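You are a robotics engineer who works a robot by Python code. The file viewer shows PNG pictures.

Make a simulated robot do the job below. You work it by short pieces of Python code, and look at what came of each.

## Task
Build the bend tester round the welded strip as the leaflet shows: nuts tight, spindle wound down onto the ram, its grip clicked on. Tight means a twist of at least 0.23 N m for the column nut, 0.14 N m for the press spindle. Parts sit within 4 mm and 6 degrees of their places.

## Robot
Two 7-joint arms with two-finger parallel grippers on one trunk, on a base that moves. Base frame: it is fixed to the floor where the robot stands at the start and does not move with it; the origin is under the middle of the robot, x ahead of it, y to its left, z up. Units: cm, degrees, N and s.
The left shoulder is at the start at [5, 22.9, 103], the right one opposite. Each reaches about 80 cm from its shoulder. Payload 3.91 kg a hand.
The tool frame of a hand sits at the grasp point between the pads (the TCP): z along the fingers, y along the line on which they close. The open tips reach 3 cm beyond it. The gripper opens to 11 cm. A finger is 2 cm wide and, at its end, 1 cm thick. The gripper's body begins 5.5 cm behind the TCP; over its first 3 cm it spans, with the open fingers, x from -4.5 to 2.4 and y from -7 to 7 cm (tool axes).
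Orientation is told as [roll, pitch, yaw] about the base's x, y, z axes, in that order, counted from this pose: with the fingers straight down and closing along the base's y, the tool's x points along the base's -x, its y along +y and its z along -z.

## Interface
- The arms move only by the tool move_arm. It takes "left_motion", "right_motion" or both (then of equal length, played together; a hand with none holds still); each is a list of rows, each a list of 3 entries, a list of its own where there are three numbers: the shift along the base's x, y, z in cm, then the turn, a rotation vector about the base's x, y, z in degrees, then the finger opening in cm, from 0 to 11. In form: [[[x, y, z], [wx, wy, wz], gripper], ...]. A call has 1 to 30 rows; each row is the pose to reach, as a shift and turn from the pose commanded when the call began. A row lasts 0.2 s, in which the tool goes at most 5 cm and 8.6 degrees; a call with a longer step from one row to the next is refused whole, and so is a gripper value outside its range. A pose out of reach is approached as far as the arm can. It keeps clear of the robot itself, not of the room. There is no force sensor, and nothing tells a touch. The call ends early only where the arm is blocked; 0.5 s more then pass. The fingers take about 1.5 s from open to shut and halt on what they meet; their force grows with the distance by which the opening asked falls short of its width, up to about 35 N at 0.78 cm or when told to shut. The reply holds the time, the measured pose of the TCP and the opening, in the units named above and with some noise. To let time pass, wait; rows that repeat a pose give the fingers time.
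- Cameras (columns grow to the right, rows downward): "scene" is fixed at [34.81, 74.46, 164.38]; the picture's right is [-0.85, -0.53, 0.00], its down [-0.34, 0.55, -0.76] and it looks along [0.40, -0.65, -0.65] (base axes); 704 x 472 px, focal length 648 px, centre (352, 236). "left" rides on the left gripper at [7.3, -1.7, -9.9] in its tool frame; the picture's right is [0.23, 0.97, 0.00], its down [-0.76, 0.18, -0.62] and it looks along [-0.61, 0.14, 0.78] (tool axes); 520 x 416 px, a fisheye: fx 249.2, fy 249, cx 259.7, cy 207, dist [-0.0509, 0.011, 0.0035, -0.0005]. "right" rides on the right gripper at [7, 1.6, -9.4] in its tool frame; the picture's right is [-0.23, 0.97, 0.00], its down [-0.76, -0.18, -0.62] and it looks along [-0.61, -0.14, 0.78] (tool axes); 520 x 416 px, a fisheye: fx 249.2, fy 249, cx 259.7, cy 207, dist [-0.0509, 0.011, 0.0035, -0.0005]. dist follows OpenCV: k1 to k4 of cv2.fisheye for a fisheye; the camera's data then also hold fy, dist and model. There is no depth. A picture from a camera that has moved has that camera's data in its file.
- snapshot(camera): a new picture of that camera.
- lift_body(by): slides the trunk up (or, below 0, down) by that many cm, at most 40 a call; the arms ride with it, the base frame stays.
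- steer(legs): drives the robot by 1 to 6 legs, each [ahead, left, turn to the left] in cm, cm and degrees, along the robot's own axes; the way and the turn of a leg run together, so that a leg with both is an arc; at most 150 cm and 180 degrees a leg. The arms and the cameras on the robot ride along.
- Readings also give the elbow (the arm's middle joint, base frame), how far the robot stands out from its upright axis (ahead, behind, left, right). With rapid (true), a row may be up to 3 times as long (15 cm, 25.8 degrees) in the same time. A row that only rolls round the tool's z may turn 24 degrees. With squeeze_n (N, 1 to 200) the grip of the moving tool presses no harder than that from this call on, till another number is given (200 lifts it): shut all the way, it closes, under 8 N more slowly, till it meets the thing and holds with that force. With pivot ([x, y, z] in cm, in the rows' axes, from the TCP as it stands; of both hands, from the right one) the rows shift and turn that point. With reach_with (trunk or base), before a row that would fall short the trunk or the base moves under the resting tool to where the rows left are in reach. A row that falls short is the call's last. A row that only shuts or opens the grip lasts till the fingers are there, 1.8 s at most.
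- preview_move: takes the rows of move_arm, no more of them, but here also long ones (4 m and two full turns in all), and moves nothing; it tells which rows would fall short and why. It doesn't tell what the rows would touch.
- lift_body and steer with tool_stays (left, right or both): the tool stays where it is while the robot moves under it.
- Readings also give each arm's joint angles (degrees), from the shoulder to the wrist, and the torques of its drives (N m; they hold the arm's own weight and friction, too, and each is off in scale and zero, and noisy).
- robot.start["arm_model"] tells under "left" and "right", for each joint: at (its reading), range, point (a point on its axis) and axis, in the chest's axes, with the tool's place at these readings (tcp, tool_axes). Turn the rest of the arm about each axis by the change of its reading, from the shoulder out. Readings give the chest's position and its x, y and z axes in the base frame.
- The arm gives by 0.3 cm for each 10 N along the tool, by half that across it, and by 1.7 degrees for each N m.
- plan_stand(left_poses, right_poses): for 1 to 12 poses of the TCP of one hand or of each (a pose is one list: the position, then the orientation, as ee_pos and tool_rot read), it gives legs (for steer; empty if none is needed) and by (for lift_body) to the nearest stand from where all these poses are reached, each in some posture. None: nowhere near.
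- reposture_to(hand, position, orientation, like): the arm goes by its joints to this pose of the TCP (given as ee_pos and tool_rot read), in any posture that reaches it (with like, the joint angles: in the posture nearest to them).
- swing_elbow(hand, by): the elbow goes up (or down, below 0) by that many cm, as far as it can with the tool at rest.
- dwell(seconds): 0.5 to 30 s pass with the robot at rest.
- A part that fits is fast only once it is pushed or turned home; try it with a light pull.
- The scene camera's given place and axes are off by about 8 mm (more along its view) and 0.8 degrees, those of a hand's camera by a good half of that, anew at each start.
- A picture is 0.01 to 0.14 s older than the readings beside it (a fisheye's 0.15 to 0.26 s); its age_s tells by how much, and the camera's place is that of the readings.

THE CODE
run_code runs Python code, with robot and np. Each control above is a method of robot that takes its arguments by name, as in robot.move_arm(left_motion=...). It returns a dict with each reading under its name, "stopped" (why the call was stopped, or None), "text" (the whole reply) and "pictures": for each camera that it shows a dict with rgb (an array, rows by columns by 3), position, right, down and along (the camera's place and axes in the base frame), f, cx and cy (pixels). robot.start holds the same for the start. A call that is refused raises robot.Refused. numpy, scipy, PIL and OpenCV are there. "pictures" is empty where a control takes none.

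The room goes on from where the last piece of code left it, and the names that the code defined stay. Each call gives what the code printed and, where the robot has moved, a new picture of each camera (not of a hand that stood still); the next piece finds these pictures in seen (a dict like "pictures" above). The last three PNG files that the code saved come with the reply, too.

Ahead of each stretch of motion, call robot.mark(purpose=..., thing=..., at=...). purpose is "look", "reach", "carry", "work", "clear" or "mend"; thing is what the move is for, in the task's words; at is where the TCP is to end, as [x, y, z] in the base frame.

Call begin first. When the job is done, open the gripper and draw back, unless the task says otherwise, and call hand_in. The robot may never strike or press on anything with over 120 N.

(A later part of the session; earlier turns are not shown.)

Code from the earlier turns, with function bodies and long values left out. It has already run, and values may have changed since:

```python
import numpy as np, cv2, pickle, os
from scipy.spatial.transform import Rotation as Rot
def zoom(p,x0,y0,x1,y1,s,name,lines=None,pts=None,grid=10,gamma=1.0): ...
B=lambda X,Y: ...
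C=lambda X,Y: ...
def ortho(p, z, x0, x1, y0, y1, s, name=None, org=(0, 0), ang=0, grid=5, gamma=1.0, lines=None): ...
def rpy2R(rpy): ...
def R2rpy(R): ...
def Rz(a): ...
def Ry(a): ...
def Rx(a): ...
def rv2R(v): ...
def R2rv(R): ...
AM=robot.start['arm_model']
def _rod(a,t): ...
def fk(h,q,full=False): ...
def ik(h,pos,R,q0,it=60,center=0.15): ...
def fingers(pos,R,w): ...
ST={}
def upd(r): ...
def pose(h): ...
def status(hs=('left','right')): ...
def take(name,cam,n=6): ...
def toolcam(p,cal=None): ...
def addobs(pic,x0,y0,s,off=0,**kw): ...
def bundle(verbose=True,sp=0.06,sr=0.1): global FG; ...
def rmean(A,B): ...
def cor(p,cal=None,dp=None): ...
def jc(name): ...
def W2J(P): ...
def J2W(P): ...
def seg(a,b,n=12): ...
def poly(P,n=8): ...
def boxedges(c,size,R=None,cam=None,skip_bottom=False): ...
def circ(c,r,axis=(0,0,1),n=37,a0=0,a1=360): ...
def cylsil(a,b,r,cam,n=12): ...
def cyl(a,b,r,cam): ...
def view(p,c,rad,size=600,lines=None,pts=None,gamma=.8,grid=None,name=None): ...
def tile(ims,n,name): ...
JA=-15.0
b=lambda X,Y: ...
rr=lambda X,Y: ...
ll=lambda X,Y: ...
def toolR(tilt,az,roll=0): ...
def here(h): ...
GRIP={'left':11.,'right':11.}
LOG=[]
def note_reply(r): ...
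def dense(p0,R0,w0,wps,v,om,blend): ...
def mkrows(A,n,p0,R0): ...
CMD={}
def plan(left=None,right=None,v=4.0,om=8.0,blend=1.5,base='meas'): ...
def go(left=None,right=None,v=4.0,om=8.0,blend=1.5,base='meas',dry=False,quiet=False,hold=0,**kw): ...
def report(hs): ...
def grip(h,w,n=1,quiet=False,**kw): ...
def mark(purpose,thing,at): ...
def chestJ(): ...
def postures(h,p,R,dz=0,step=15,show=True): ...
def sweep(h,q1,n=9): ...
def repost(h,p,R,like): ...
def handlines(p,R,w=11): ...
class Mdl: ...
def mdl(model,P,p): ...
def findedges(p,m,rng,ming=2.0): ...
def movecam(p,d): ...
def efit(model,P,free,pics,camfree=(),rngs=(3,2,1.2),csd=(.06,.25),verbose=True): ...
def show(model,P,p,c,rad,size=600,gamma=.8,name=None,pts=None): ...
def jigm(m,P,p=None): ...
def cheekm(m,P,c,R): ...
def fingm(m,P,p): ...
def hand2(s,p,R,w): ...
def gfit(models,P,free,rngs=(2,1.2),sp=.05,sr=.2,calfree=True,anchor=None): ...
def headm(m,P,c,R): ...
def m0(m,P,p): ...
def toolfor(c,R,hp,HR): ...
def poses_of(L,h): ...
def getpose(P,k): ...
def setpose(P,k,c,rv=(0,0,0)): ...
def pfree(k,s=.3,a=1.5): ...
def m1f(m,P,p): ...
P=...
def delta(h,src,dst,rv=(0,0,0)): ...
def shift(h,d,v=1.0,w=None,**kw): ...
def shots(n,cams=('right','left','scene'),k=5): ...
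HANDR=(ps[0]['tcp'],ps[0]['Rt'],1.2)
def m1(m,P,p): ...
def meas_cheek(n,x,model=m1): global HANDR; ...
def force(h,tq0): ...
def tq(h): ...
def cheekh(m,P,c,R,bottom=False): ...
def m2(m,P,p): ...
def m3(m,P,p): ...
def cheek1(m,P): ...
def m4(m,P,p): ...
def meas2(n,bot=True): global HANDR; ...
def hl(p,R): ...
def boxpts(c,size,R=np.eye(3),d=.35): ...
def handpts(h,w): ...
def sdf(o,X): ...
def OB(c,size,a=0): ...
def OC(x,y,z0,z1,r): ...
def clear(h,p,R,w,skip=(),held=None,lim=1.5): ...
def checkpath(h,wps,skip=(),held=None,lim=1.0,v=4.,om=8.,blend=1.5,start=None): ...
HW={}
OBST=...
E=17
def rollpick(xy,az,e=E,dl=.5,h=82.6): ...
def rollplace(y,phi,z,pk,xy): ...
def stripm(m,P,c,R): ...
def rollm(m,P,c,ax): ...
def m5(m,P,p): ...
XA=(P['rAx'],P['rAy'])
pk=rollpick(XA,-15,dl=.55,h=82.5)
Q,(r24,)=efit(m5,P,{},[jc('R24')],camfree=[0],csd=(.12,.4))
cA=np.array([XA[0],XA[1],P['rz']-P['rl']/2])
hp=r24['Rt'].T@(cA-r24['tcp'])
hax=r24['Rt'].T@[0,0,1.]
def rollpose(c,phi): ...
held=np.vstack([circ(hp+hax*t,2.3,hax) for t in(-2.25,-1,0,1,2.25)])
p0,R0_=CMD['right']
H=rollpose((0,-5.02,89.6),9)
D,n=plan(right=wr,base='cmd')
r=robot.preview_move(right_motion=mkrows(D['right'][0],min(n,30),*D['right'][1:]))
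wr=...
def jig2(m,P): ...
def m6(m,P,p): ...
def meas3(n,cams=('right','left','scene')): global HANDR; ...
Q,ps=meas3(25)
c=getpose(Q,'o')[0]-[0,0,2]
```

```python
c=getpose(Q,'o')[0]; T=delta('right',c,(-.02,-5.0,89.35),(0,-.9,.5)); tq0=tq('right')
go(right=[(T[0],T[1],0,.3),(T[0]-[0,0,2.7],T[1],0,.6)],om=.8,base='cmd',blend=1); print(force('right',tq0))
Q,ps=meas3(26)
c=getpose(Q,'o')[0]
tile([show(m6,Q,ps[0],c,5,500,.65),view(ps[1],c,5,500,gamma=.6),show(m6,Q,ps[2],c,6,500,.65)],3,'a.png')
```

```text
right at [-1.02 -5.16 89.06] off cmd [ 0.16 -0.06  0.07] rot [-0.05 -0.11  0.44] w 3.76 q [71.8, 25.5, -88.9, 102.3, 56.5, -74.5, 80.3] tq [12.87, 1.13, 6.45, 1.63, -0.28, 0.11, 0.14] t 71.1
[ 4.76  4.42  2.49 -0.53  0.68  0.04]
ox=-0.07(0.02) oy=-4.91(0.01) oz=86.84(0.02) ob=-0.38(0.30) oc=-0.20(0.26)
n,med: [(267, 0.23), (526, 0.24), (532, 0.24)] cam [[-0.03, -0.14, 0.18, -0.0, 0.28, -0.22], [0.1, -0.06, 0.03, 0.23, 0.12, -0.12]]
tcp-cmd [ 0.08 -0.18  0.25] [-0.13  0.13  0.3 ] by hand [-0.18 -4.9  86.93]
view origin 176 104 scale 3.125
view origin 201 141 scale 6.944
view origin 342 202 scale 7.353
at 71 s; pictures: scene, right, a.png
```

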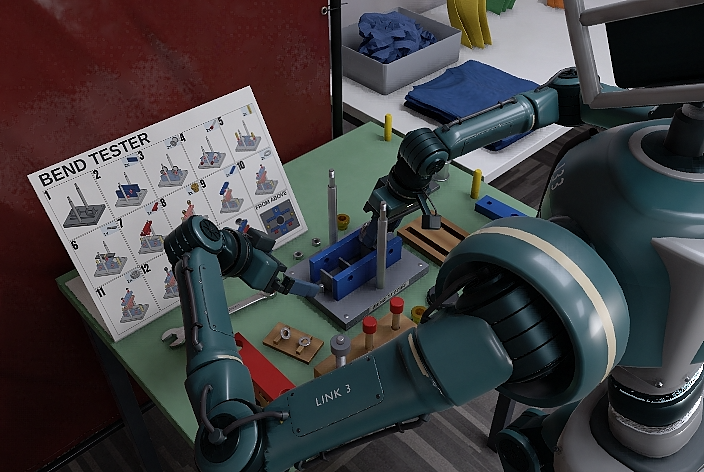

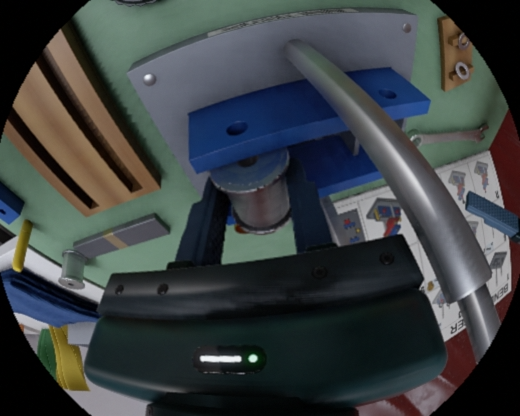

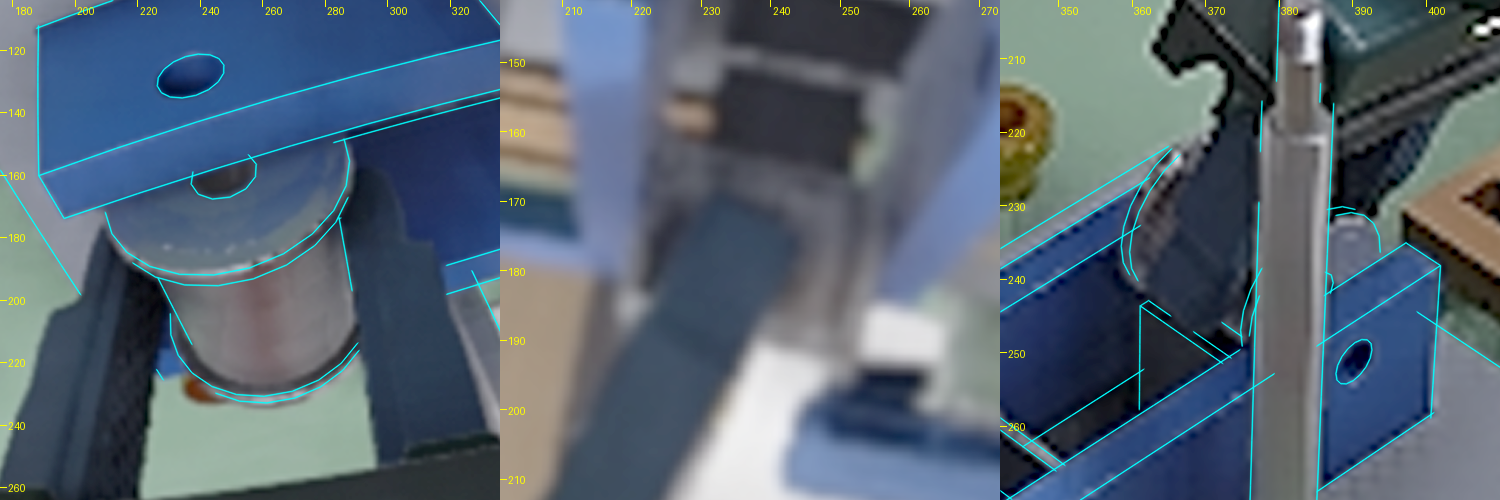

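```python
def ease(h,ws):
    GRIP[h]=ws[-1]; r=note_reply(robot.move_arm(**{h+'_motion':[[[0,0,0],[0,0,0],float(w)] for w in ws]})); report([h])
mark('clear','first roller',CMD['right'][0]+[0,-6,6])
ease('right',[3.4,3.8,4.3]); HW['right']=0
p0,R0_=CMD['right']
XB=(P['rBx'],P['rBy']); pkB=rollpick(XB,50,dl=.55,h=82.5)
OBST['rollR']=('c',(-2.3,-5,85.3),(2.3,-5,85.3),2.3)
wr=[(p0+[0,-.5,3],R0_,4.4,2),(p0+[0,-8,6],R0_,4.9),((4,-34,95),toolR(0,100,0),4.9),(pkB[0]-4*pkB[1][:,2]+[0,0,4],toolR(60,50,180),4.9),(pkB[0]-4*pkB[1][:,2]+[0,0,.3],pkB[1],4.9,2.5)]
checkpath('right',wr,lim=1.5)
ps=shots(27); HANDR=(ps[0]['tcp'],ps[0]['Rt'],ps[0]['w']); setpose(P,'o',(0,-5,85.3)); fr=pfree('o'); del fr['oa']
Q,ps=efit(m6,P,fr,ps,camfree=[0,1],csd=(.12,.4),rngs=(3,2,1.2)); c=getpose(Q,'o')[0]
tile([show(m6,Q,ps[0],c,5,500,.65),view(ps[1],c,5,500,gamma=.6),show(m6,Q,ps[2],c,6,500,.65)],3,'a.png')
```

```text
right at [-1.04 -5.4  89.17] off cmd [ 0.14 -0.29  0.18] rot [-0.62 -0.09 -0.05] w 4.32 q [71.9, 25.3, -88.9, 102.2, 56.4, -75.2, 80.7] tq [12.37, -1.53, 5.62, 1.54, -0.03, 0.68, 0.17] t 72.1
clearances [(-0.55, 'finger', 'rollR', 0.0), (-0.06, 'finger', 'wall-1-1', 0.0), (0.09, 'body', 'colN', 0.0), (0.42, 'body', 'studN', 0.0), (0.71, 'finger', 'wall-11', 0.0), (0.8, 'finger', 'cheekN', 0.0), (1.4, 'body', 'white', 1.0)]
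ox=-0.13(0.03) oy=-4.87(0.01) oz=85.38(0.02) ob=0.11(0.31) oc=-0.17(0.30)
n,med: [(304, 0.25), (486, 0.29), (533, 0.22)] cam [[-0.06, -0.03, -0.01, 0.13, 0.15, -0.13], [0.07, -0.08, 0.04, 0.25, 0.03, 0.04]]
view origin 179 93 scale 3.289
view origin 203 131 scale 6.944
view origin 343 209 scale 7.576
at 72 s; pictures: scene, right, a.png
```

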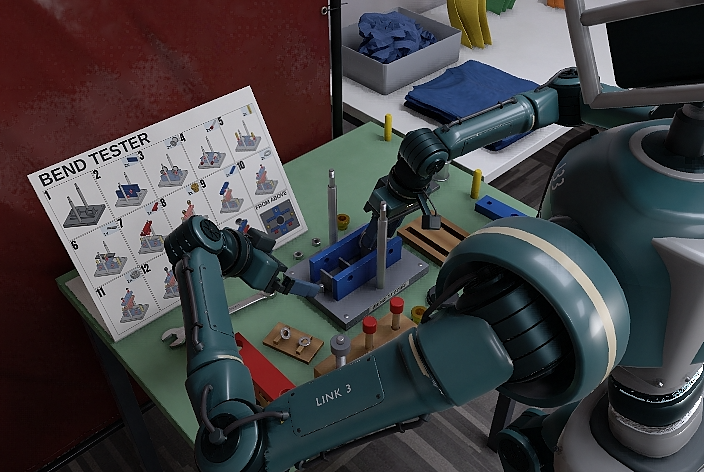

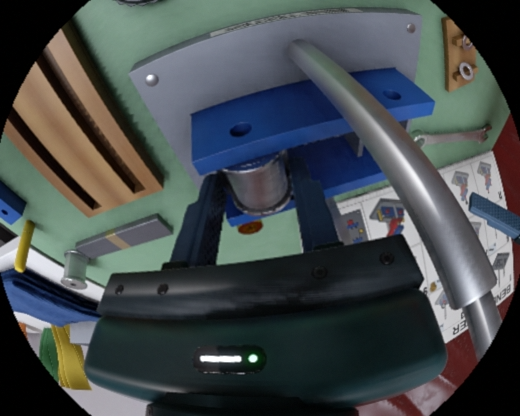

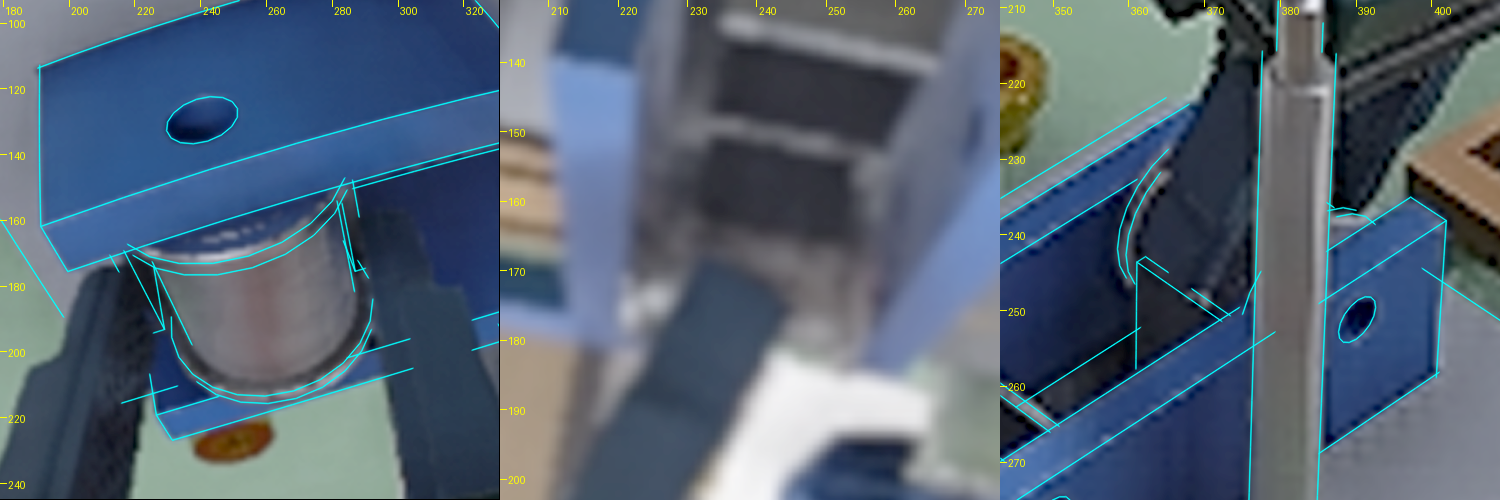

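```python
P['rR']=(-.1,-4.9,85.38)
wr[0]=(p0+[0,-.7,3],R0_,4.4,2)
D,n=plan(right=wr,base='cmd',om=8.4); r=robot.preview_move(right_motion=mkrows(D['right'][0],min(n,30),*D['right'][1:])); print(n,r['text'])
if 'every row' in r['text']:
    mark('reach','second roller',pkB[0]); go(right=wr,base='cmd',om=8.4); take('R28','right')
    def m7(m,P,p):
        rollm(m,P,np.array([P['rBx'],P['rBy'],P['rz']-P['rl']/2]),(0,0,1)); stripm(m,P,np.array([P['px'],P['py'],P['pz']]),Rz(P['pa'])); jig2(m,P)
        for k in'12': m.cyl((P['s%sx'%k],P['s%sy'%k],80.3),(P['s%sx'%k],P['s%sy'%k],P['sz']-.4),P['sr'],cb=False)
    Q,(r28,)=efit(m7,P,{},[jc('R28')],camfree=[0],csd=(.12,.4),rngs=(4,3,2,1.2)); off=r28['tcp']-CMD['right'][0]; print(off,R2rv(r28['Rt']@CMD['right'][1].T))
    show(m7,Q,r28,(10,-33,83),9,600,name='a.png')
```

```text
36 every row is in reach
right at [  5.94 -38.33  90.27] off cmd [-0.64  1.64  5.58] rot [ -2.18  30.47 -30.76] w 4.88 q [64.4, 73.6, -86.4, 95.8, 89.4, -22.2, -171.6] tq [10.07, 4.82, 6.56, 0.65, -0.07, 0.73, 0.11] t 79.0

n,med: [(721, 0.37)] cam [[-0.16, 0.04, -0.15, 0.13, -0.13, -0.1]]
[-0.78  1.68  5.42] [ -2.03  30.27 -30.74]
view origin 139 63 scale 3.000
at 79 s; pictures: scene, right, a.png
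```

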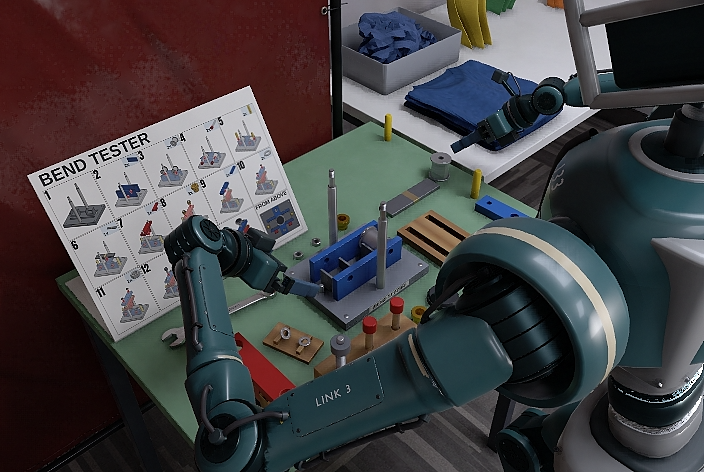

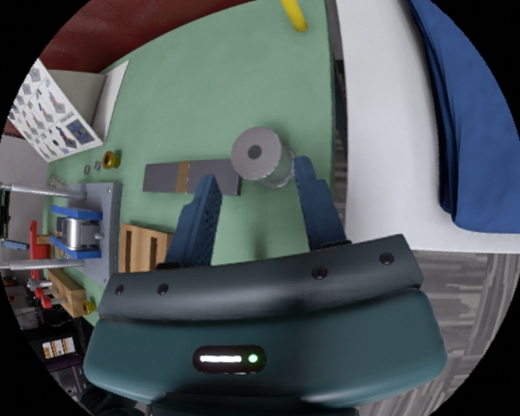

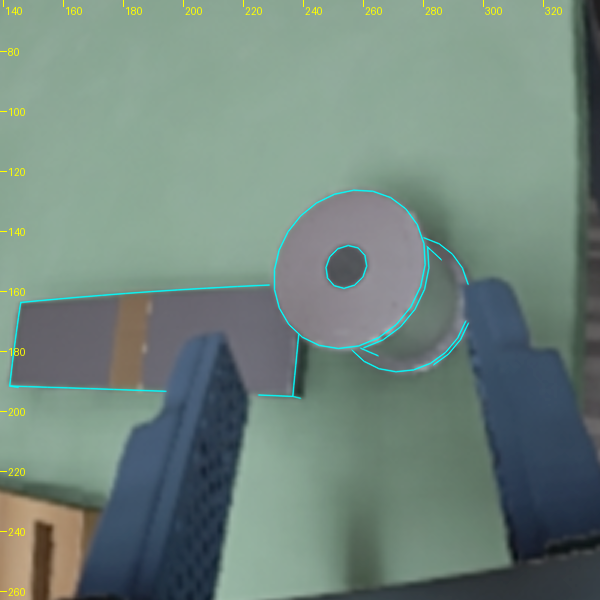

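```python
lib13=r'''
def path_poses(p0,R0,w0,wps,v=4.,om=8.,blend=1.5):
    A=dense(np.asarray(p0,float),R0,w0,wps,v,om,blend); n=max(1,int(np.ceil((len(A)-1)/20-.15))); out=[]
    for t in np.linspace(0,len(A)-1,n+1)[1:]:
        i=min(int(t),len(A)-2); a=A[i]+(A[i+1]-A[i])*(t-i); out.append((a[:3],Rot.from_quat(a[3:7]).as_matrix(),a[7]))
    return out
def roll_poses(p,R,w,ang,step=23.5,dz=0):
    n=int(np.ceil(abs(ang)/step)); return [(np.asarray(p,float)+R[:,2]*dz*k/n,R@Rz(ang*k/n),w) for k in range(1,n+1)]
def play(h,poses,quiet=False,**kw):
    Q=Rz(JA); parts=int(np.ceil(len(poses)/30)); m=int(np.ceil(len(poses)/parts))
    for k in range(parts):
        ch=poses[k*m:(k+1)*m]; p0,R0=CMD[h]
        rows=[[(Q@(p-p0)).tolist(),(Q@R2rv(R@R0.T)).tolist(),float(np.clip(w,0,11))] for p,R,w in ch]
        r=note_reply(robot.move_arm(**{h+'_motion':rows},**kw)); CMD[h]=(np.array(ch[-1][0]),ch[-1][1]); GRIP[h]=rows[-1][2]
        p,R=here(h)
        if r['stopped'] or np.linalg.norm(p-CMD[h][0])>2.5 or np.linalg.norm(R2rv(R@CMD[h][1].T))>6: print('SHORT',r['stopped'],r['text'][-300:]); break
    if not quiet: report([h])
    return r
def track(h,poses,q0=None):
    """rough joint course along the poses, with the elbow free; prints the nearest approach to a limit"""
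    c,Rc_=chestJ(); q=np.array(ST[h+'_joint angles'] if q0 is None else q0,float); rg=np.array(AM[h]['range']); worst=(999,); we=0
    for i,(p,R,w) in enumerate(poses):
        q,e,m=ik(h,Rc_.T@(p-c),Rc_.T@R,q,it=12,center=.03); we=max(we,e)
        if m<worst[0]: worst=(round(m,1),i,np.round(q))
    print(len(poses),'rows; min margin',worst,'max err %.2f'%we,'end',np.round(q)); return q
def checkposes(h,poses,skip=(),held=None,lim=1.5):
    best={}
    for i,(p,R,w) in enumerate(poses):
        for d,part,n in clear(h,p,R,max(w,HW.get(h,0)),skip,held,lim):
            if d<best.get((part,n),(9,))[0]: best[(part,n)]=(d,i)
    print('clearances',sorted([(v_[0],k[0],k[1],v_[1]) for k,v_ in best.items()]))
def rot_between(a,b):
    c=np.cross(a,b); return rv2R(c/np.linalg.norm(c)*np.degrees(np.arctan2(np.linalg.norm(c),a@b))) if np.linalg.norm(c)>1e-9 else np.eye(3)
'''
open('/workdir/lib13.py','w').write(lib13); exec(lib13)
print(LOG[-1]['stopped']); CMD['right']=(r28['tcp'],r28['Rt']); p0,R0_=CMD['right']; print(R0_)
A=path_poses(p0,R0_,4.9,[(p0+[0,-1,3],R0_@Rz(10))],blend=1); Bq=roll_poses(*A[-1],235)
Cq=path_poses(*Bq[-1],[(pkB[0]-4*pkB[1][:,2]+[0,0,4],toolR(64,50,180),4.9),(pkB[0]-4*pkB[1][:,2]+[0,0,.3],pkB[1],4.9,2.5)])
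poses=A+Bq+Cq; track('right',poses); checkposes('right',poses,lim=2.5)
```

```text
None
[[ 0.71  0.25  0.66]
 [ 0.   -0.93  0.36]
 [ 0.7  -0.25 -0.67]]
27 rows; min margin (np.float64(1.5), 26, array([ 34.,  58., -54.,  61., 162., -49.,  70.])) max err 0.00 end [ 34.  58. -54.  61. 162. -49.  70.]
clearances [(1.4, 'body', 'white', 26), (1.56, 'finger', 'rollB', 26), (2.01, 'finger', 'white', 26)]
at 79 s; pictures: none, as the robot has not moved
```

```python
def pv(h,poses):
    Q=Rz(JA); p0,R0=CMD[h]; idx=np.unique(np.round(np.linspace(0,len(poses)-1,min(30,len(poses)))).astype(int))
    r=robot.preview_move(**{h+'_motion':[[(Q@(poses[i][0]-p0)).tolist(),(Q@R2rv(poses[i][1]@R0.T)).tolist(),float(np.clip(poses[i][2],0,11))] for i in idx]}); print('preview:',r['text']); return 'every row' in r['text']
if pv('right',poses):
    mark('mend','second roller',pkB[0]); play('right',poses); take('R29','right')
    Q,(r29,)=efit(m7,P,{},[jc('R29')],camfree=[0],csd=(.12,.4),rngs=(4,3,2,1.2)); off=r29['tcp']-CMD['right'][0]; print(off,R2rv(r29['Rt']@CMD['right'][1].T))
    show(m7,Q,r29,(10,-33,83),9,500,name='a.png')
```

```text
preview: right hand would fall short: row 11, 12, 13, 14, 15, 16, 17 (row 11: joint 7 at its end (1 is at the shoulder); short by 0.2 cm and 160.0 degrees; another posture of the arm reaches the last pose; with reach_with the robot looks for a place from which the rows are in reach)
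at 79 s; pictures: scene
```

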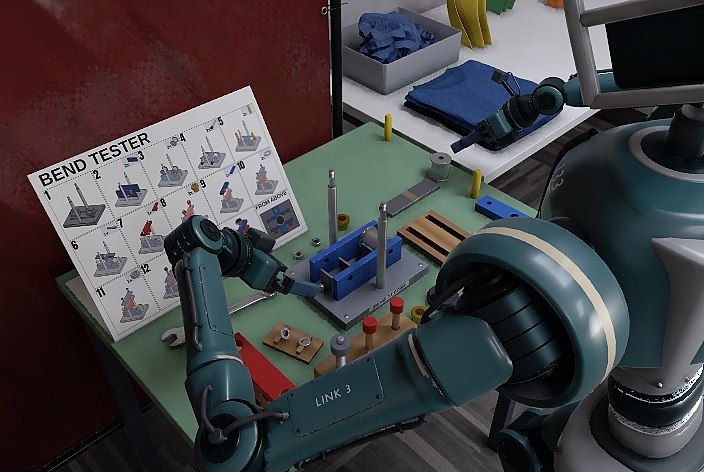

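```python
lib14=r'''
def torows(poses,p0,R0):
    Q=Rz(JA); rows=[]; prev=np.zeros(3)
    for p,R,w in poses:
        rv=R2rv(R@R0.T); a=np.linalg.norm(rv)
        if a>1e-6: rv=min([rv*(1+k*360/a) for k in(-1,0,1)],key=lambda x:np.linalg.norm(x-prev))
        prev=rv; rows.append([(Q@(p-p0)).tolist(),(Q@rv).tolist(),float(np.clip(w,0,11))])
    return rows
def mkrows(A,n,p0,R0):
    out=[]
    for t in np.linspace(0,len(A)-1,n+1)[1:]:
        i=min(int(t),len(A)-2); a=A[i]+(A[i+1]-A[i])*(t-i); out.append((a[:3],Rot.from_quat(a[3:7]).as_matrix(),a[7]))
    return torows(out,p0,R0)
def pv(h,poses):
    rows=torows(poses,*CMD[h]); idx=np.unique(np.round(np.linspace(0,len(poses)-1,min(30,len(poses)))).astype(int))
    r=robot.preview_move(**{h+'_motion':[rows[i] for i in idx]}); print('preview:',r['text']); return 'every row' in r['text']
def play(h,poses,quiet=False,other=None,**kw):
    """other: poses of the other hand, played along (stretched to the same length)"""
    H={h:poses}
    if other:
        o='left' if h=='right' else 'right'; n=max(len(poses),len(other)); H={h:poses+[poses[-1]]*(n-len(poses)),o:other+[other[-1]]*(n-len(other))}
    n=len(H[h]); parts=int(np.ceil(n/30)); m=int(np.ceil(n/parts))
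    for k in range(parts):
        r=note_reply(robot.move_arm(**{g+'_motion':torows(ps[k*m:(k+1)*m],*CMD[g]) for g,ps in H.items()},**kw)); bad=False
        for g,ps in H.items():
            e=ps[k*m:(k+1)*m][-1]; CMD[g]=(np.array(e[0],float),e[1]); GRIP[g]=float(np.clip(e[2],0,11)); p,R=here(g)
            bad|=np.linalg.norm(p-CMD[g][0])>2.5 or np.linalg.norm(R2rv(R@CMD[g][1].T))>6
        if r['stopped'] or bad: print('SHORT',r['stopped'],r['text'][:300]); break
    if not quiet: report(H.keys())
    return r
def route(h,wps,**kw): return path_poses(*CMD[h],GRIP[h],wps,**kw)
'''
open('/workdir/lib14.py','w').write(lib14); exec(lib14)
if pv('right',poses):
    mark('mend','second roller',pkB[0]); play('right',poses); take('R29','right')
    Q,(r29,)=efit(m7,P,{},[jc('R29')],camfree=[0],csd=(.12,.4),rngs=(4,3,2,1.2)); off=r29['tcp']-CMD['right'][0]; print(off,R2rv(r29['Rt']@CMD['right'][1].T))
    show(m7,Q,r29,(10,-33,83),9,500,name='a.png')
```

```text
preview: every row is in reach
right at [  6.75 -39.84  84.56] off cmd [ 0.18  0.13 -0.13] rot [-0.38 -0.15  0.25] w 4.88 q [32.1, 56.8, -50.4, 60.0, 158.4, -50.0, 71.9] tq [10.06, 9.7, 5.24, 1.95, 0.71, -0.19, 0.09] t 84.7

n,med: [(692, 0.32)] cam [[-0.15, -0.02, 0.14, 0.01, 0.03, -0.04]]
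[-0.01 -0.01  0.01] [-0.31 -0.14  0.26]
view origin 120 33 scale 2.232
at 85 s; pictures: scene, right, a.png
```

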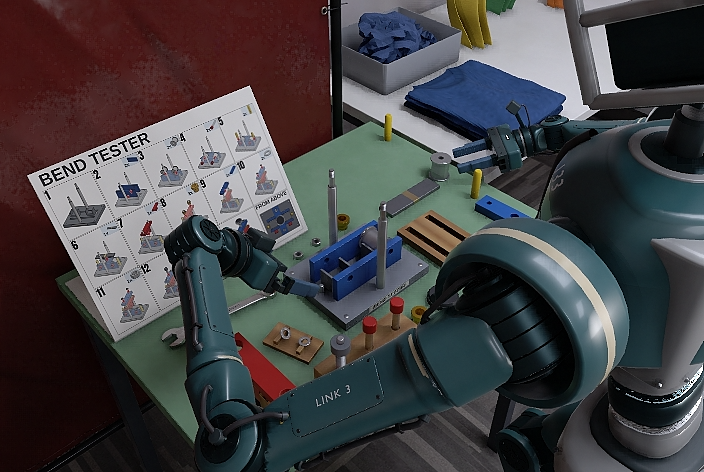

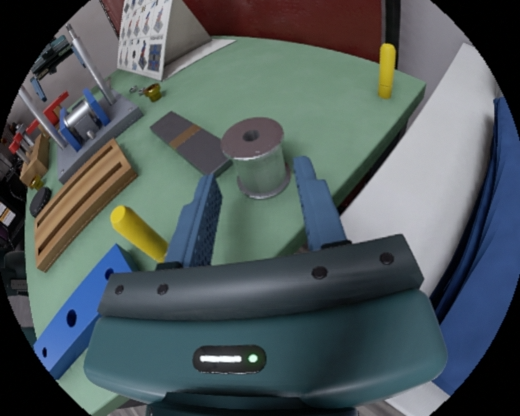

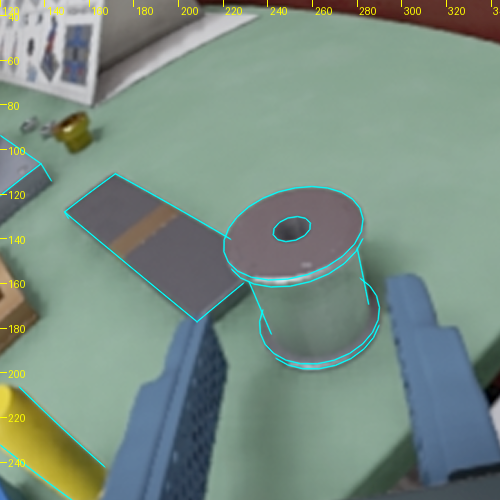

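```python
mark('reach','second roller',pkB[0])
go(right=[(pkB[0],Rx(.3)@pkB[1],4.7)],v=1.4,base='cmd',quiet=True)
grip('right',0); HW['right']=3.8
take('R30','right')
Q,(r30,)=efit(m7,P,{},[jc('R30')],camfree=[0],csd=(.12,.4)); print(r30['tcp']-pkB[0],R2rv(r30['Rt']@pkB[1].T))
cB=np.array([XB[0],XB[1],P['rz']-P['rl']/2]); hp=r30['Rt'].T@(cB-r30['tcp']); hax=r30['Rt'].T@[0,0,1.]; print(hp,hax)
held=np.vstack([circ(hp+hax*t,2.3,hax) for t in(-2.25,-1,0,1,2.25)]); del OBST['rollB']
lib15=r'''
def armcheck(h,poses,lim=3,q0=None):
    c,Rc_=chestJ(); q=np.array(ST[h+'_joint angles'] if q0 is None else q0,float); best={}; worst=(999,); we=0
    for i,(p,R,w) in enumerate(poses):
        q,e,m=ik(h,Rc_.T@(p-c),Rc_.T@R,q,it=12,center=.03); we=max(we,e)
        if m<worst[0]: worst=(round(float(m),1),i,np.round(q).tolist())
        Pp=fk(h,q,True)[2]@Rc_.T+c; X=np.linspace(Pp[3],Pp[5],16); rad=np.linspace(6,4.2,16)
        for n,o in OBST.items():
            d=(sdf(o,X)-rad).min()
            if d<min(lim,best.get(n,(9,))[0]): best[n]=(round(float(d),1),i)
    print(len(poses),'rows; joint margin',worst,'err %.2f'%we,'end',np.round(q),'forearm',best); return q
def other_hand(h):
    """the other hand as obstacles"""
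    o='left' if h=='right' else 'right'; p,R=CMD[o] if o in CMD else here(o); w=ST[o+'_grip_width']
    for k in [k for k in OBST if k.startswith('oh')]: del OBST[k]
    OBST['ohbody']=OB(p+R@[-1,0,-8.3],(7,max(11,w+3),5.6),R); OBST['ohwrist']=('c',p-10*R[:,2],p-24*R[:,2],5); OBST['ohcam']=OB(p+R@[7,0,-11.5],(6,7,4),R)
    for s in(-1,1): OBST['ohf%d'%s]=OB(p+R@[0,s*(w/2+.8),-1.25],(2,1.6,8.5),R)
def allcheck(h,poses,skip=(),held=None,lim=1.5):
    other_hand(h); checkposes(h,poses,skip,held,lim); return armcheck(h,poses)
'''
open('/workdir/lib15.py','w').write(lib15); exec(lib15)
CMD['left']=here('left')
p0,R0_=CMD['right']; H=rollpose((0,5.35,89.9),-9)
Rm=Rot.from_matrix(np.array([R0_,toolR(E,0,0)])); 
from scipy.spatial.transform import Slerp
print(R2rv(toolR(E,0,0)@R0_.T))
mid=rv2R(R2rv(toolR(E,0,0)@R0_.T)*.5)@R0_
wr=[(p0+[0,0,4],R0_,0,3.2),((4,-28,97),mid,0),(rollpose((.5,-10,96),0)[0],toolR(E,0,0),0),(rollpose((.5,3,96),-7)[0],Rx(-7)@toolR(E,0,0),0),(H[0]+[0,.6,4],H[1],0),(H[0],H[1],0,2.2)]
poses=route('right',wr,om=8.4,v=4.5); q=allcheck('right',poses,held=held)
```

```text
right at [  9.26 -37.09  83.31] off cmd [ 0.22 -0.05  0.09] rot [-0.37 -0.24  0.43] w 3.77 q [31.9, 48.2, -42.4, 55.1, 146.5, -50.6, 76.5] tq [11.45, 8.25, 4.83, 2.15, 0.65, -0.21, 0.19] t 87.3

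n,med: [(719, 0.32)] cam [[-0.16, 0.15, -0.12, 0.24, -0.22, -0.09]]
[ 0.07  0.05 -0.  ] [ 0.19 -0.51  0.37]
[-0.15 -0.01  2.4 ] [ 0.96  0.   -0.28]
[-97.73 -45.77  97.49]
clearances [(0.72, 'held', 'table', 0), (0.8, 'body', 'white', 0), (0.82, 'held', 'cheekN', 25), (0.84, 'held', 'cheekF', 25), (0.97, 'body', 'colN', 25), (1.12, 'body', 'studN', 25), (1.31, 'held', 'strip', 0)]
26 rows; joint margin (16.3, 21, [81.0, 6.0, -83.0, 88.0, 63.0, -99.0, 79.0]) err 0.00 end [ 77.  -5. -90.  76.  59. -94.  80.] forearm {}
at 87 s; pictures: scene, right
```

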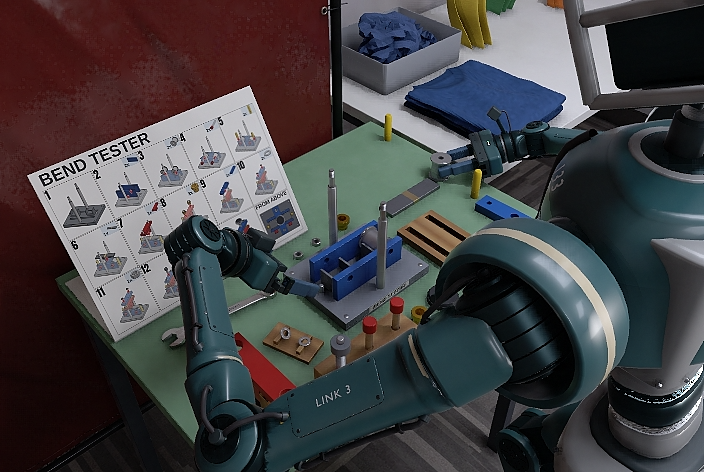

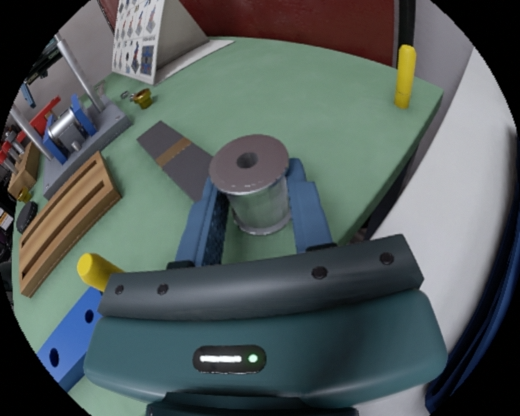

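```python
if pv('right',poses):
    mark('carry','second roller',H[0]-[0,0,3]); play('right',poses); print(W2J(ST['right_elbow']))
    Q,ps=meas3(31); c=getpose(Q,'o')[0]-[0,0,2]
    tile([show(m6,Q,ps[0],c,6,500,.65),show(m6,Q,ps[1],c,6,500,.65),show(m6,Q,ps[2],c,7,500,.65)],3,'a.png')
```

```text
preview: every row is in reach
right at [-0.61  5.87 92.06] off cmd [ 0.23  0.15 -0.06] rot [ 0.11 -0.11  0.29] w 3.77 q [77.2, -4.8, -89.3, 76.0, 58.9, -94.4, 79.2] tq [15.76, -0.91, 7.31, 0.86, -0.59, -0.08, 0.05] t 93.0
[-12.78 -20.9  111.05]
ox=0.15(0.02) oy=5.29(0.01) oz=89.73(0.02) ob=-0.92(0.25) oc=-0.71(0.29)
n,med: [(407, 0.29), (468, 0.26), (481, 0.21)] cam [[-0.11, -0.18, -0.04, 0.23, 0.07, -0.08], [0.06, -0.05, 0.03, 0.2, 0.08, 0.08]]
tcp-cmd [ 0.11 -0.06 -0.1 ] [ 0.24 -0.04  0.19] by hand [ 0.12  5.3  89.8 ]
view origin 168 71 scale 2.778
view origin 185 103 scale 4.098
view origin 292 217 scale 6.098
at 93 s; pictures: scene, right, a.png
```

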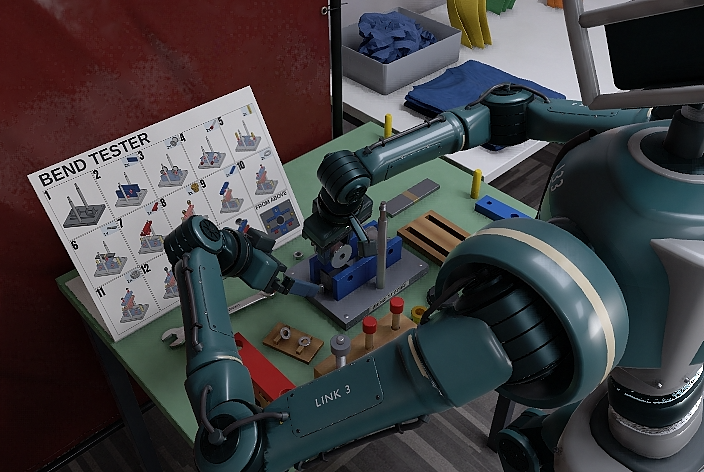

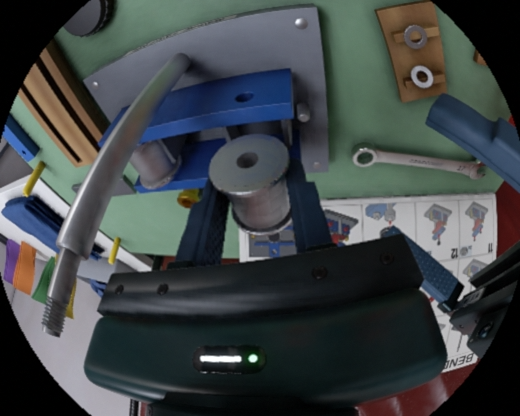

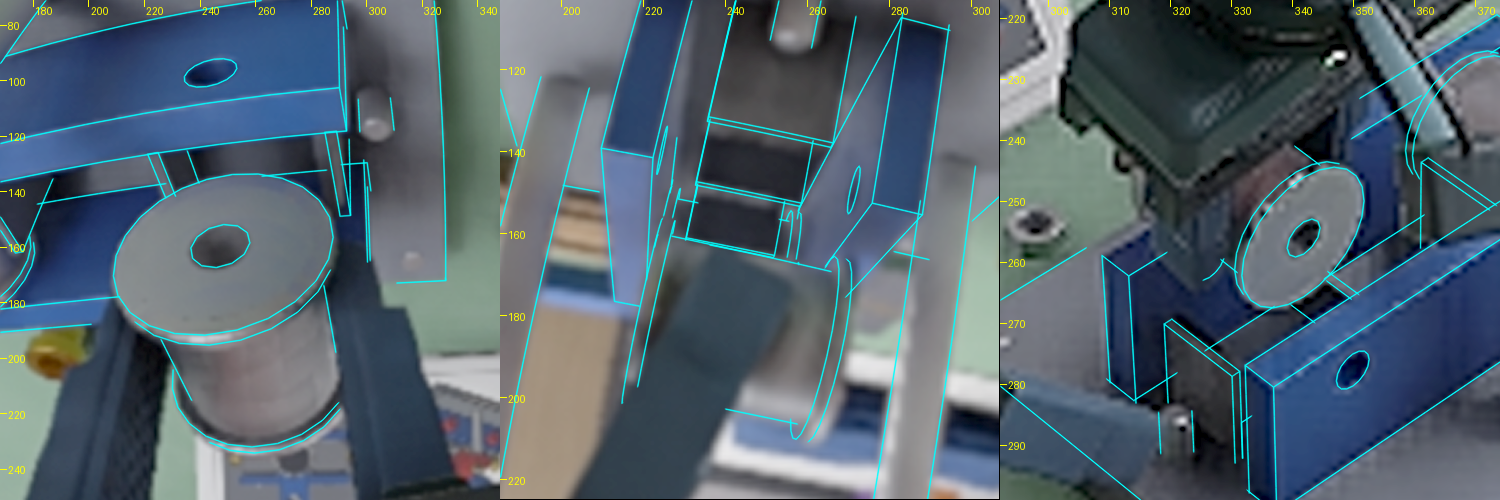

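```python
c=getpose(Q,'o')[0]; T=delta('right',c,(0.02,5.05,89.45),(0,.6,.4)); tq0=tq('right')
go(right=[(T[0],T[1],0,.3),(T[0]-[0,0,2.8],T[1],0,.6)],om=.8,base='cmd',blend=1); print(force('right',tq0))
Q,ps=meas3(32)
```

```text
right at [-1.    5.45 89.07] off cmd [-0.06 -0.01  0.02] rot [-0.21 -0.13  0.41] w 3.77 q [74.4, -4.6, -91.1, 75.1, 56.9, -92.0, 78.7] tq [15.2, -0.71, 6.97, 0.61, -0.75, 0.02, 0.07] t 94.6
[-0.71 -0.36  1.71  0.03  0.13  0.01]
ox=0.03(0.02) oy=4.93(0.01) oz=86.95(0.02) ob=-0.18(0.28) oc=0.54(0.27)
n,med: [(306, 0.33), (323, 0.27), (375, 0.28)] cam [[0.14, -0.19, 0.17, 0.22, 0.18, 0.0], [0.01, -0.06, 0.0, 0.24, -0.02, 0.13]]
tcp-cmd [ 0.14 -0.18  0.15] [0.01 0.05 0.42] by hand [ 0.01  4.94 86.97]
at 95 s; pictures: scene, right
```

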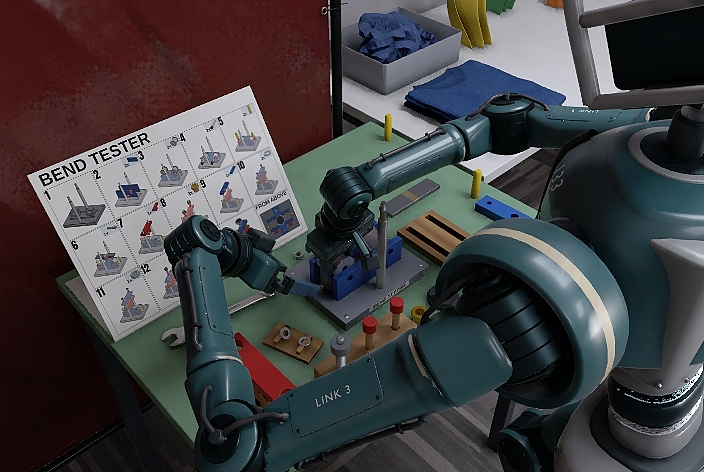

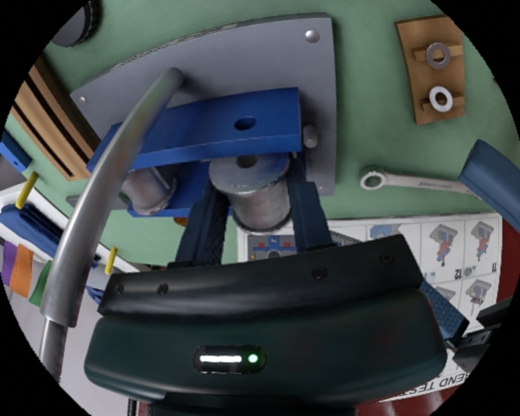

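```python
mark('clear','second roller',CMD['right'][0]+[0,0,9])
p0,R0_=CMD['right']
play('right',[(p0+[0,.06,-.18],R0_,0),(p0+[0,.06,-.18],R0_,3.4),(p0+[0,.06,-.18],R0_,3.8),(p0+[0,.06,-.18],R0_,4.3)]); HW['right']=0
ps=shots(33); HANDR=(ps[0]['tcp'],ps[0]['Rt'],ps[0]['w']); setpose(P,'o',(0,5,85.35)); fr=pfree('o'); del fr['oa']
Q,ps=efit(m6,P,fr,ps,camfree=[0,1],csd=(.12,.4),rngs=(3,2,1.2))
P['rL']=tuple(getpose(Q,'o')[0]); OBST['rollL']=('c',(-2.3,5,85.3),(2.3,5,85.3),2.3)
P.update(p1x=-15.85,p1y=6.3,p2x=-15.85,p2y=12.25,pzt=90,phl=1.8,phr=1.05,psr=.5,psl=7.8,bz=84.3,bx=-16.1,by=12.4,bwx=5.6,bwy=18,ba=0,
 spx=-15.95,spy=18.15,spz=90.85,spr=.5,spc=89.7,sph=1.5,spR=1.6,spt=.7)
def pinm(m,P,top,ax,tip=True):
    ax=np.asarray(ax,float); m.cyl(top+ax*P['phl'],top,P['phr'],ca=True); m.cyl(top+ax*P['phl'],top+ax*(P['phl']+P['psl']),P['psr'],cb=False)
def spinm(m,P,top,ax,L=7):
    ax=np.asarray(ax,float); a=P['spz']-P['spc']; m.cyl(top+ax*a,top,P['spr']); m.cyl(top+ax*(a+P['sph']),top+ax*a,P['spR'],ca=True); m.cyl(top+ax*(a+P['sph']),top+ax*(a+P['sph']+L),P['spt'],cb=False)
def blockm(m,P): m.box((P['bx'],P['by'],(P['bz']+80.2)/2),(P['bwx'],P['bwy'],P['bz']-80.2),Rz(P['ba']))
def m8(m,P,p):
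    blockm(m,P)
    for k in'12': pinm(m,P,np.array([P['p%sx'%k],P['p%sy'%k],P['pzt']]),(0,0,-1))
    spinm(m,P,np.array([P['spx'],P['spy'],P['spz']]),(0,0,-1))
pics=[jc(k) for k in('S0','L1','R1','L2','L3','R5')]
Q,_=efit(m8,P,{**{k:.25 for k in 'p1x p1y p2x p2y pzt phl phr psr bz bx by bwx bwy spx spy spz spr spc sph spR spt'.split()},'ba':1},pics,rngs=(3,2,1.2,1))
tile([show(m8,Q,pics[i],(-16,12,87),10,550,.7) for i in(0,3,4)],3,'a.png')
```

```text
right at [-0.86  5.93 88.9 ] off cmd [0.09 0.4  0.03] rot [0.16 0.09 0.32] w 4.33 q [74.1, -5.1, -91.0, 74.0, 56.9, -91.5, 78.2] tq [14.12, 0.91, 5.23, 0.44, -0.33, -0.97, -0.03] t 96.4
ox=0.00(0.03) oy=4.92(0.02) oz=85.28(0.02) ob=0.89(0.43) oc=0.34(0.50)
n,med: [(209, 0.35), (325, 0.29), (389, 0.26)] cam [[-0.01, -0.09, 0.02, -0.06, -0.02, -0.28], [0.04, -0.16, -0.02, 0.31, 0.0, 0.03]]
p1x=-15.88(0.01) p1y=6.33(0.02) p2x=-15.87(0.01) p2y=12.29(0.02) pzt=90.03(0.01) phl=1.82(0.02) phr=1.04(0.01) psr=0.59(0.01) bz=83.91(0.01) bx=-15.88(0.01) by=12.26(0.02) bwx=5.98(0.02) bwy=17.92(0.03) spx=-15.90(0.02) spy=18.20(0.01) spz=90.99(0.02) spr=0.54(0.02) spc=90.07(0.01) sph=1.59(0.02) spR=1.49(0.01) spt=0.72(0.02) ba=0.17(0.09)
n,med: [(318, 0.21), (265, 0.29), (299, 0.24), (248, 0.36), (214, 0.32), (119, 0.27)] cam []
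view origin 306 268 scale 4.231
view origin 69 -38 scale 3.667
view origin -27 4 scale 2.619
at 96 s; pictures: scene, right, a.png
```

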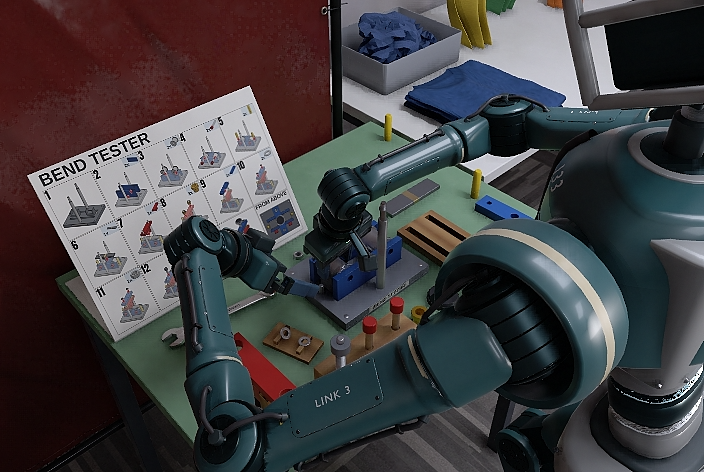

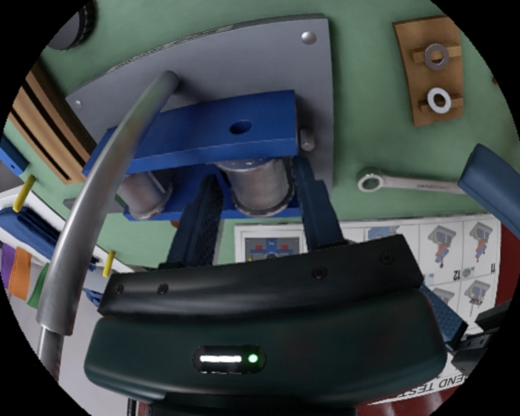

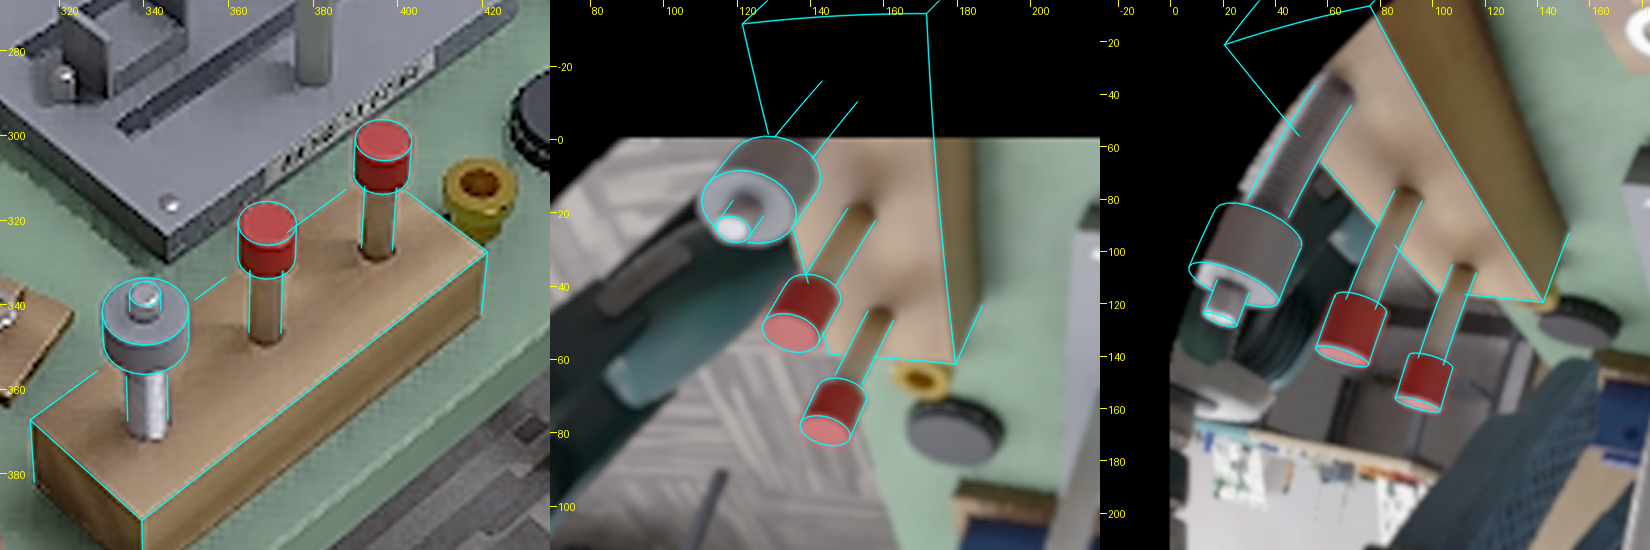

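```python
P.update({k:Q[k] for k in 'p1x p1y p2x p2y pzt phl phr psr bz bx by bwx bwy spx spy spz spr spc sph spR spt ba'.split()})
OBST['block']=OB((-15.88,12.26,82.05),(6,18,3.75)); OBST['table']=OB((8.7,0,78.17),(59.4,81.2,4)); OBST['white']=OB((53,-72,77.8),(99,60,4))
def pinpick(k,az=90):
    R=toolR(45,az,0); top=np.array([P['p%dx'%k],P['p%dy'%k],P['pzt']]); return top+Rz(az)@[.6,0,-.9]-3*R[:,2],R,top
Gp,Rp,top=pinpick(1)
p0,R0_=CMD['right']
wr=[(p0+[0,.8,3],R0_,4.4,2),(p0+[-1,2,10.5],R0_,4.0),((-15,4,101),toolR(25,50,0),3.8),(Gp-6*Rp[:,2]+[0,0,1],Rp,3.8),(Gp-3.2*Rp[:,2],Rp,3.8,2)]
poses=route('right',wr); q=allcheck('right',poses,lim=2)
hp=Rp.T@(top-Gp); hax=Rp.T@[0,0,-1.]
def pinpose(y,xtop,lean=0,z=85.45):
    R=Rx(lean)@toolR(45,0,180); return np.array([xtop,y,z])-R@hp,R
print(toolR(45,0,180)@hax)
for y in(-5,5):
    for xt in(-14.5,-5.5):
        pp=pinpose(y,xt); print(y,xt,clear('right',*pp,2.9,skip=('pin1',))); o=postures('right',*pp,step=30,show=False); print([(int(x[0]),np.round(x[1]).astype(int).tolist()) for x in o if x[1][5]<0 and x[0]>=60])
```

```text
clearances [(0.07, 'finger', 'rollL', 0), (0.42, 'finger', 'wall11', 0), (0.75, 'body', 'colN', 0), (1.05, 'body', 'studN', 0), (1.08, 'finger', 'cheekN', 0), (1.14, 'finger', 'wall1-1', 0), (1.63, 'finger', 'cheekF', 0), (1.97, 'finger', 'pin1', 18)]
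19 rows; joint margin (14.1, 4, [83.0, -5.0, -84.0, 83.0, 65.0, -101.0, 78.0]) err 0.00 end [ 66.  34. -89. 123.  68. -46.  -1.] forearm {'studN': (2.5, 0)}
[1. 0. 0.]
-5 -14.5 []
[(60, [48, 19, -98, 129, 0, -109, -82]), (90, [74, 11, -119, 129, 21, -104, -54]), (120, [95, -5, -134, 129, 37, -91, -30])]
-5 -5.5 [(0.21, 'finger', 'cheekN'), (1.15, 'finger', 'colN')]
[(60, [47, 22, -85, 117, 4, -96, -94]), (90, [74, 18, -110, 117, 21, -90, -69]), (120, [96, 5, -132, 117, 34, -79, -46])]
5 -14.5 [(0.22, 'finger', 'block')]
[(60, [51, 0, -99, 112, 6, -111, -78]), (90, [74, -8, -115, 112, 30, -103, -53]), (120, [96, -20, -128, 112, 49, -87, -34])]
5 -5.5 [(0.21, 'finger', 'cheekN'), (1.15, 'finger', 'colN'), (1.29, 'cam', 'studN')]
[(60, [52, 3, -89, 101, 7, -99, -89]), (90, [74, -1, -110, 101, 28, -91, -67]), (120, [94, -12, -127, 101, 45, -77, -48])]
at 96 s; pictures: none, as the robot has not moved
```

```python
if pv('right',poses):
    mark('reach','first red-headed pin',Gp); play('right',poses); ps=shots(34); HANDR=(ps[0]['tcp'],ps[0]['Rt'],ps[0]['w'])
    def jig3(m,P):
        jig2(m,P); rollm(m,P,np.array(P['rR']),(1,0,0)); rollm(m,P,np.array(P['rL']),(1,0,0))
    def m9(m,P,p): m8(m,P,p); jig3(m,P)
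    Q,ps=efit(m9,P,{},ps[:2],camfree=[0,1],csd=(.12,.4),rngs=(4,3,2,1.2)); off=ps[0]['tcp']-CMD['right'][0]; print(off,R2rv(ps[0]['Rt']@CMD['right'][1].T))
    tile([show(m9,Q,ps[0],top,9,600,.7),show(m9,Q,ps[1],(0,5,85),7,600,.7)],2,'a.png')
```

```text
preview: every row is in reach
right at [-15.8    2.59  93.54] off cmd [0.09 0.04 0.02] rot [ 0.2  -0.28  0.12] w 3.9 q [65.0, 33.4, -86.9, 123.2, 67.7, -47.1, -1.7] tq [10.5, 0.79, 6.01, 2.2, -0.08, 0.72, 0.13] t 100.5

n,med: [(445, 0.23), (645, 0.31)] cam [[0.16, -0.35, 0.34, -0.08, 0.08, 0.04], [0.0, 0.04, 0.01, 0.06, -0.03, 0.06]]
[ 0.17 -0.32  0.41] [ 0.07 -0.24  0.18]
view origin 135 36 scale 2.419
view origin 181 72 scale 4.412
at 101 s; pictures: scene, right, a.png
```

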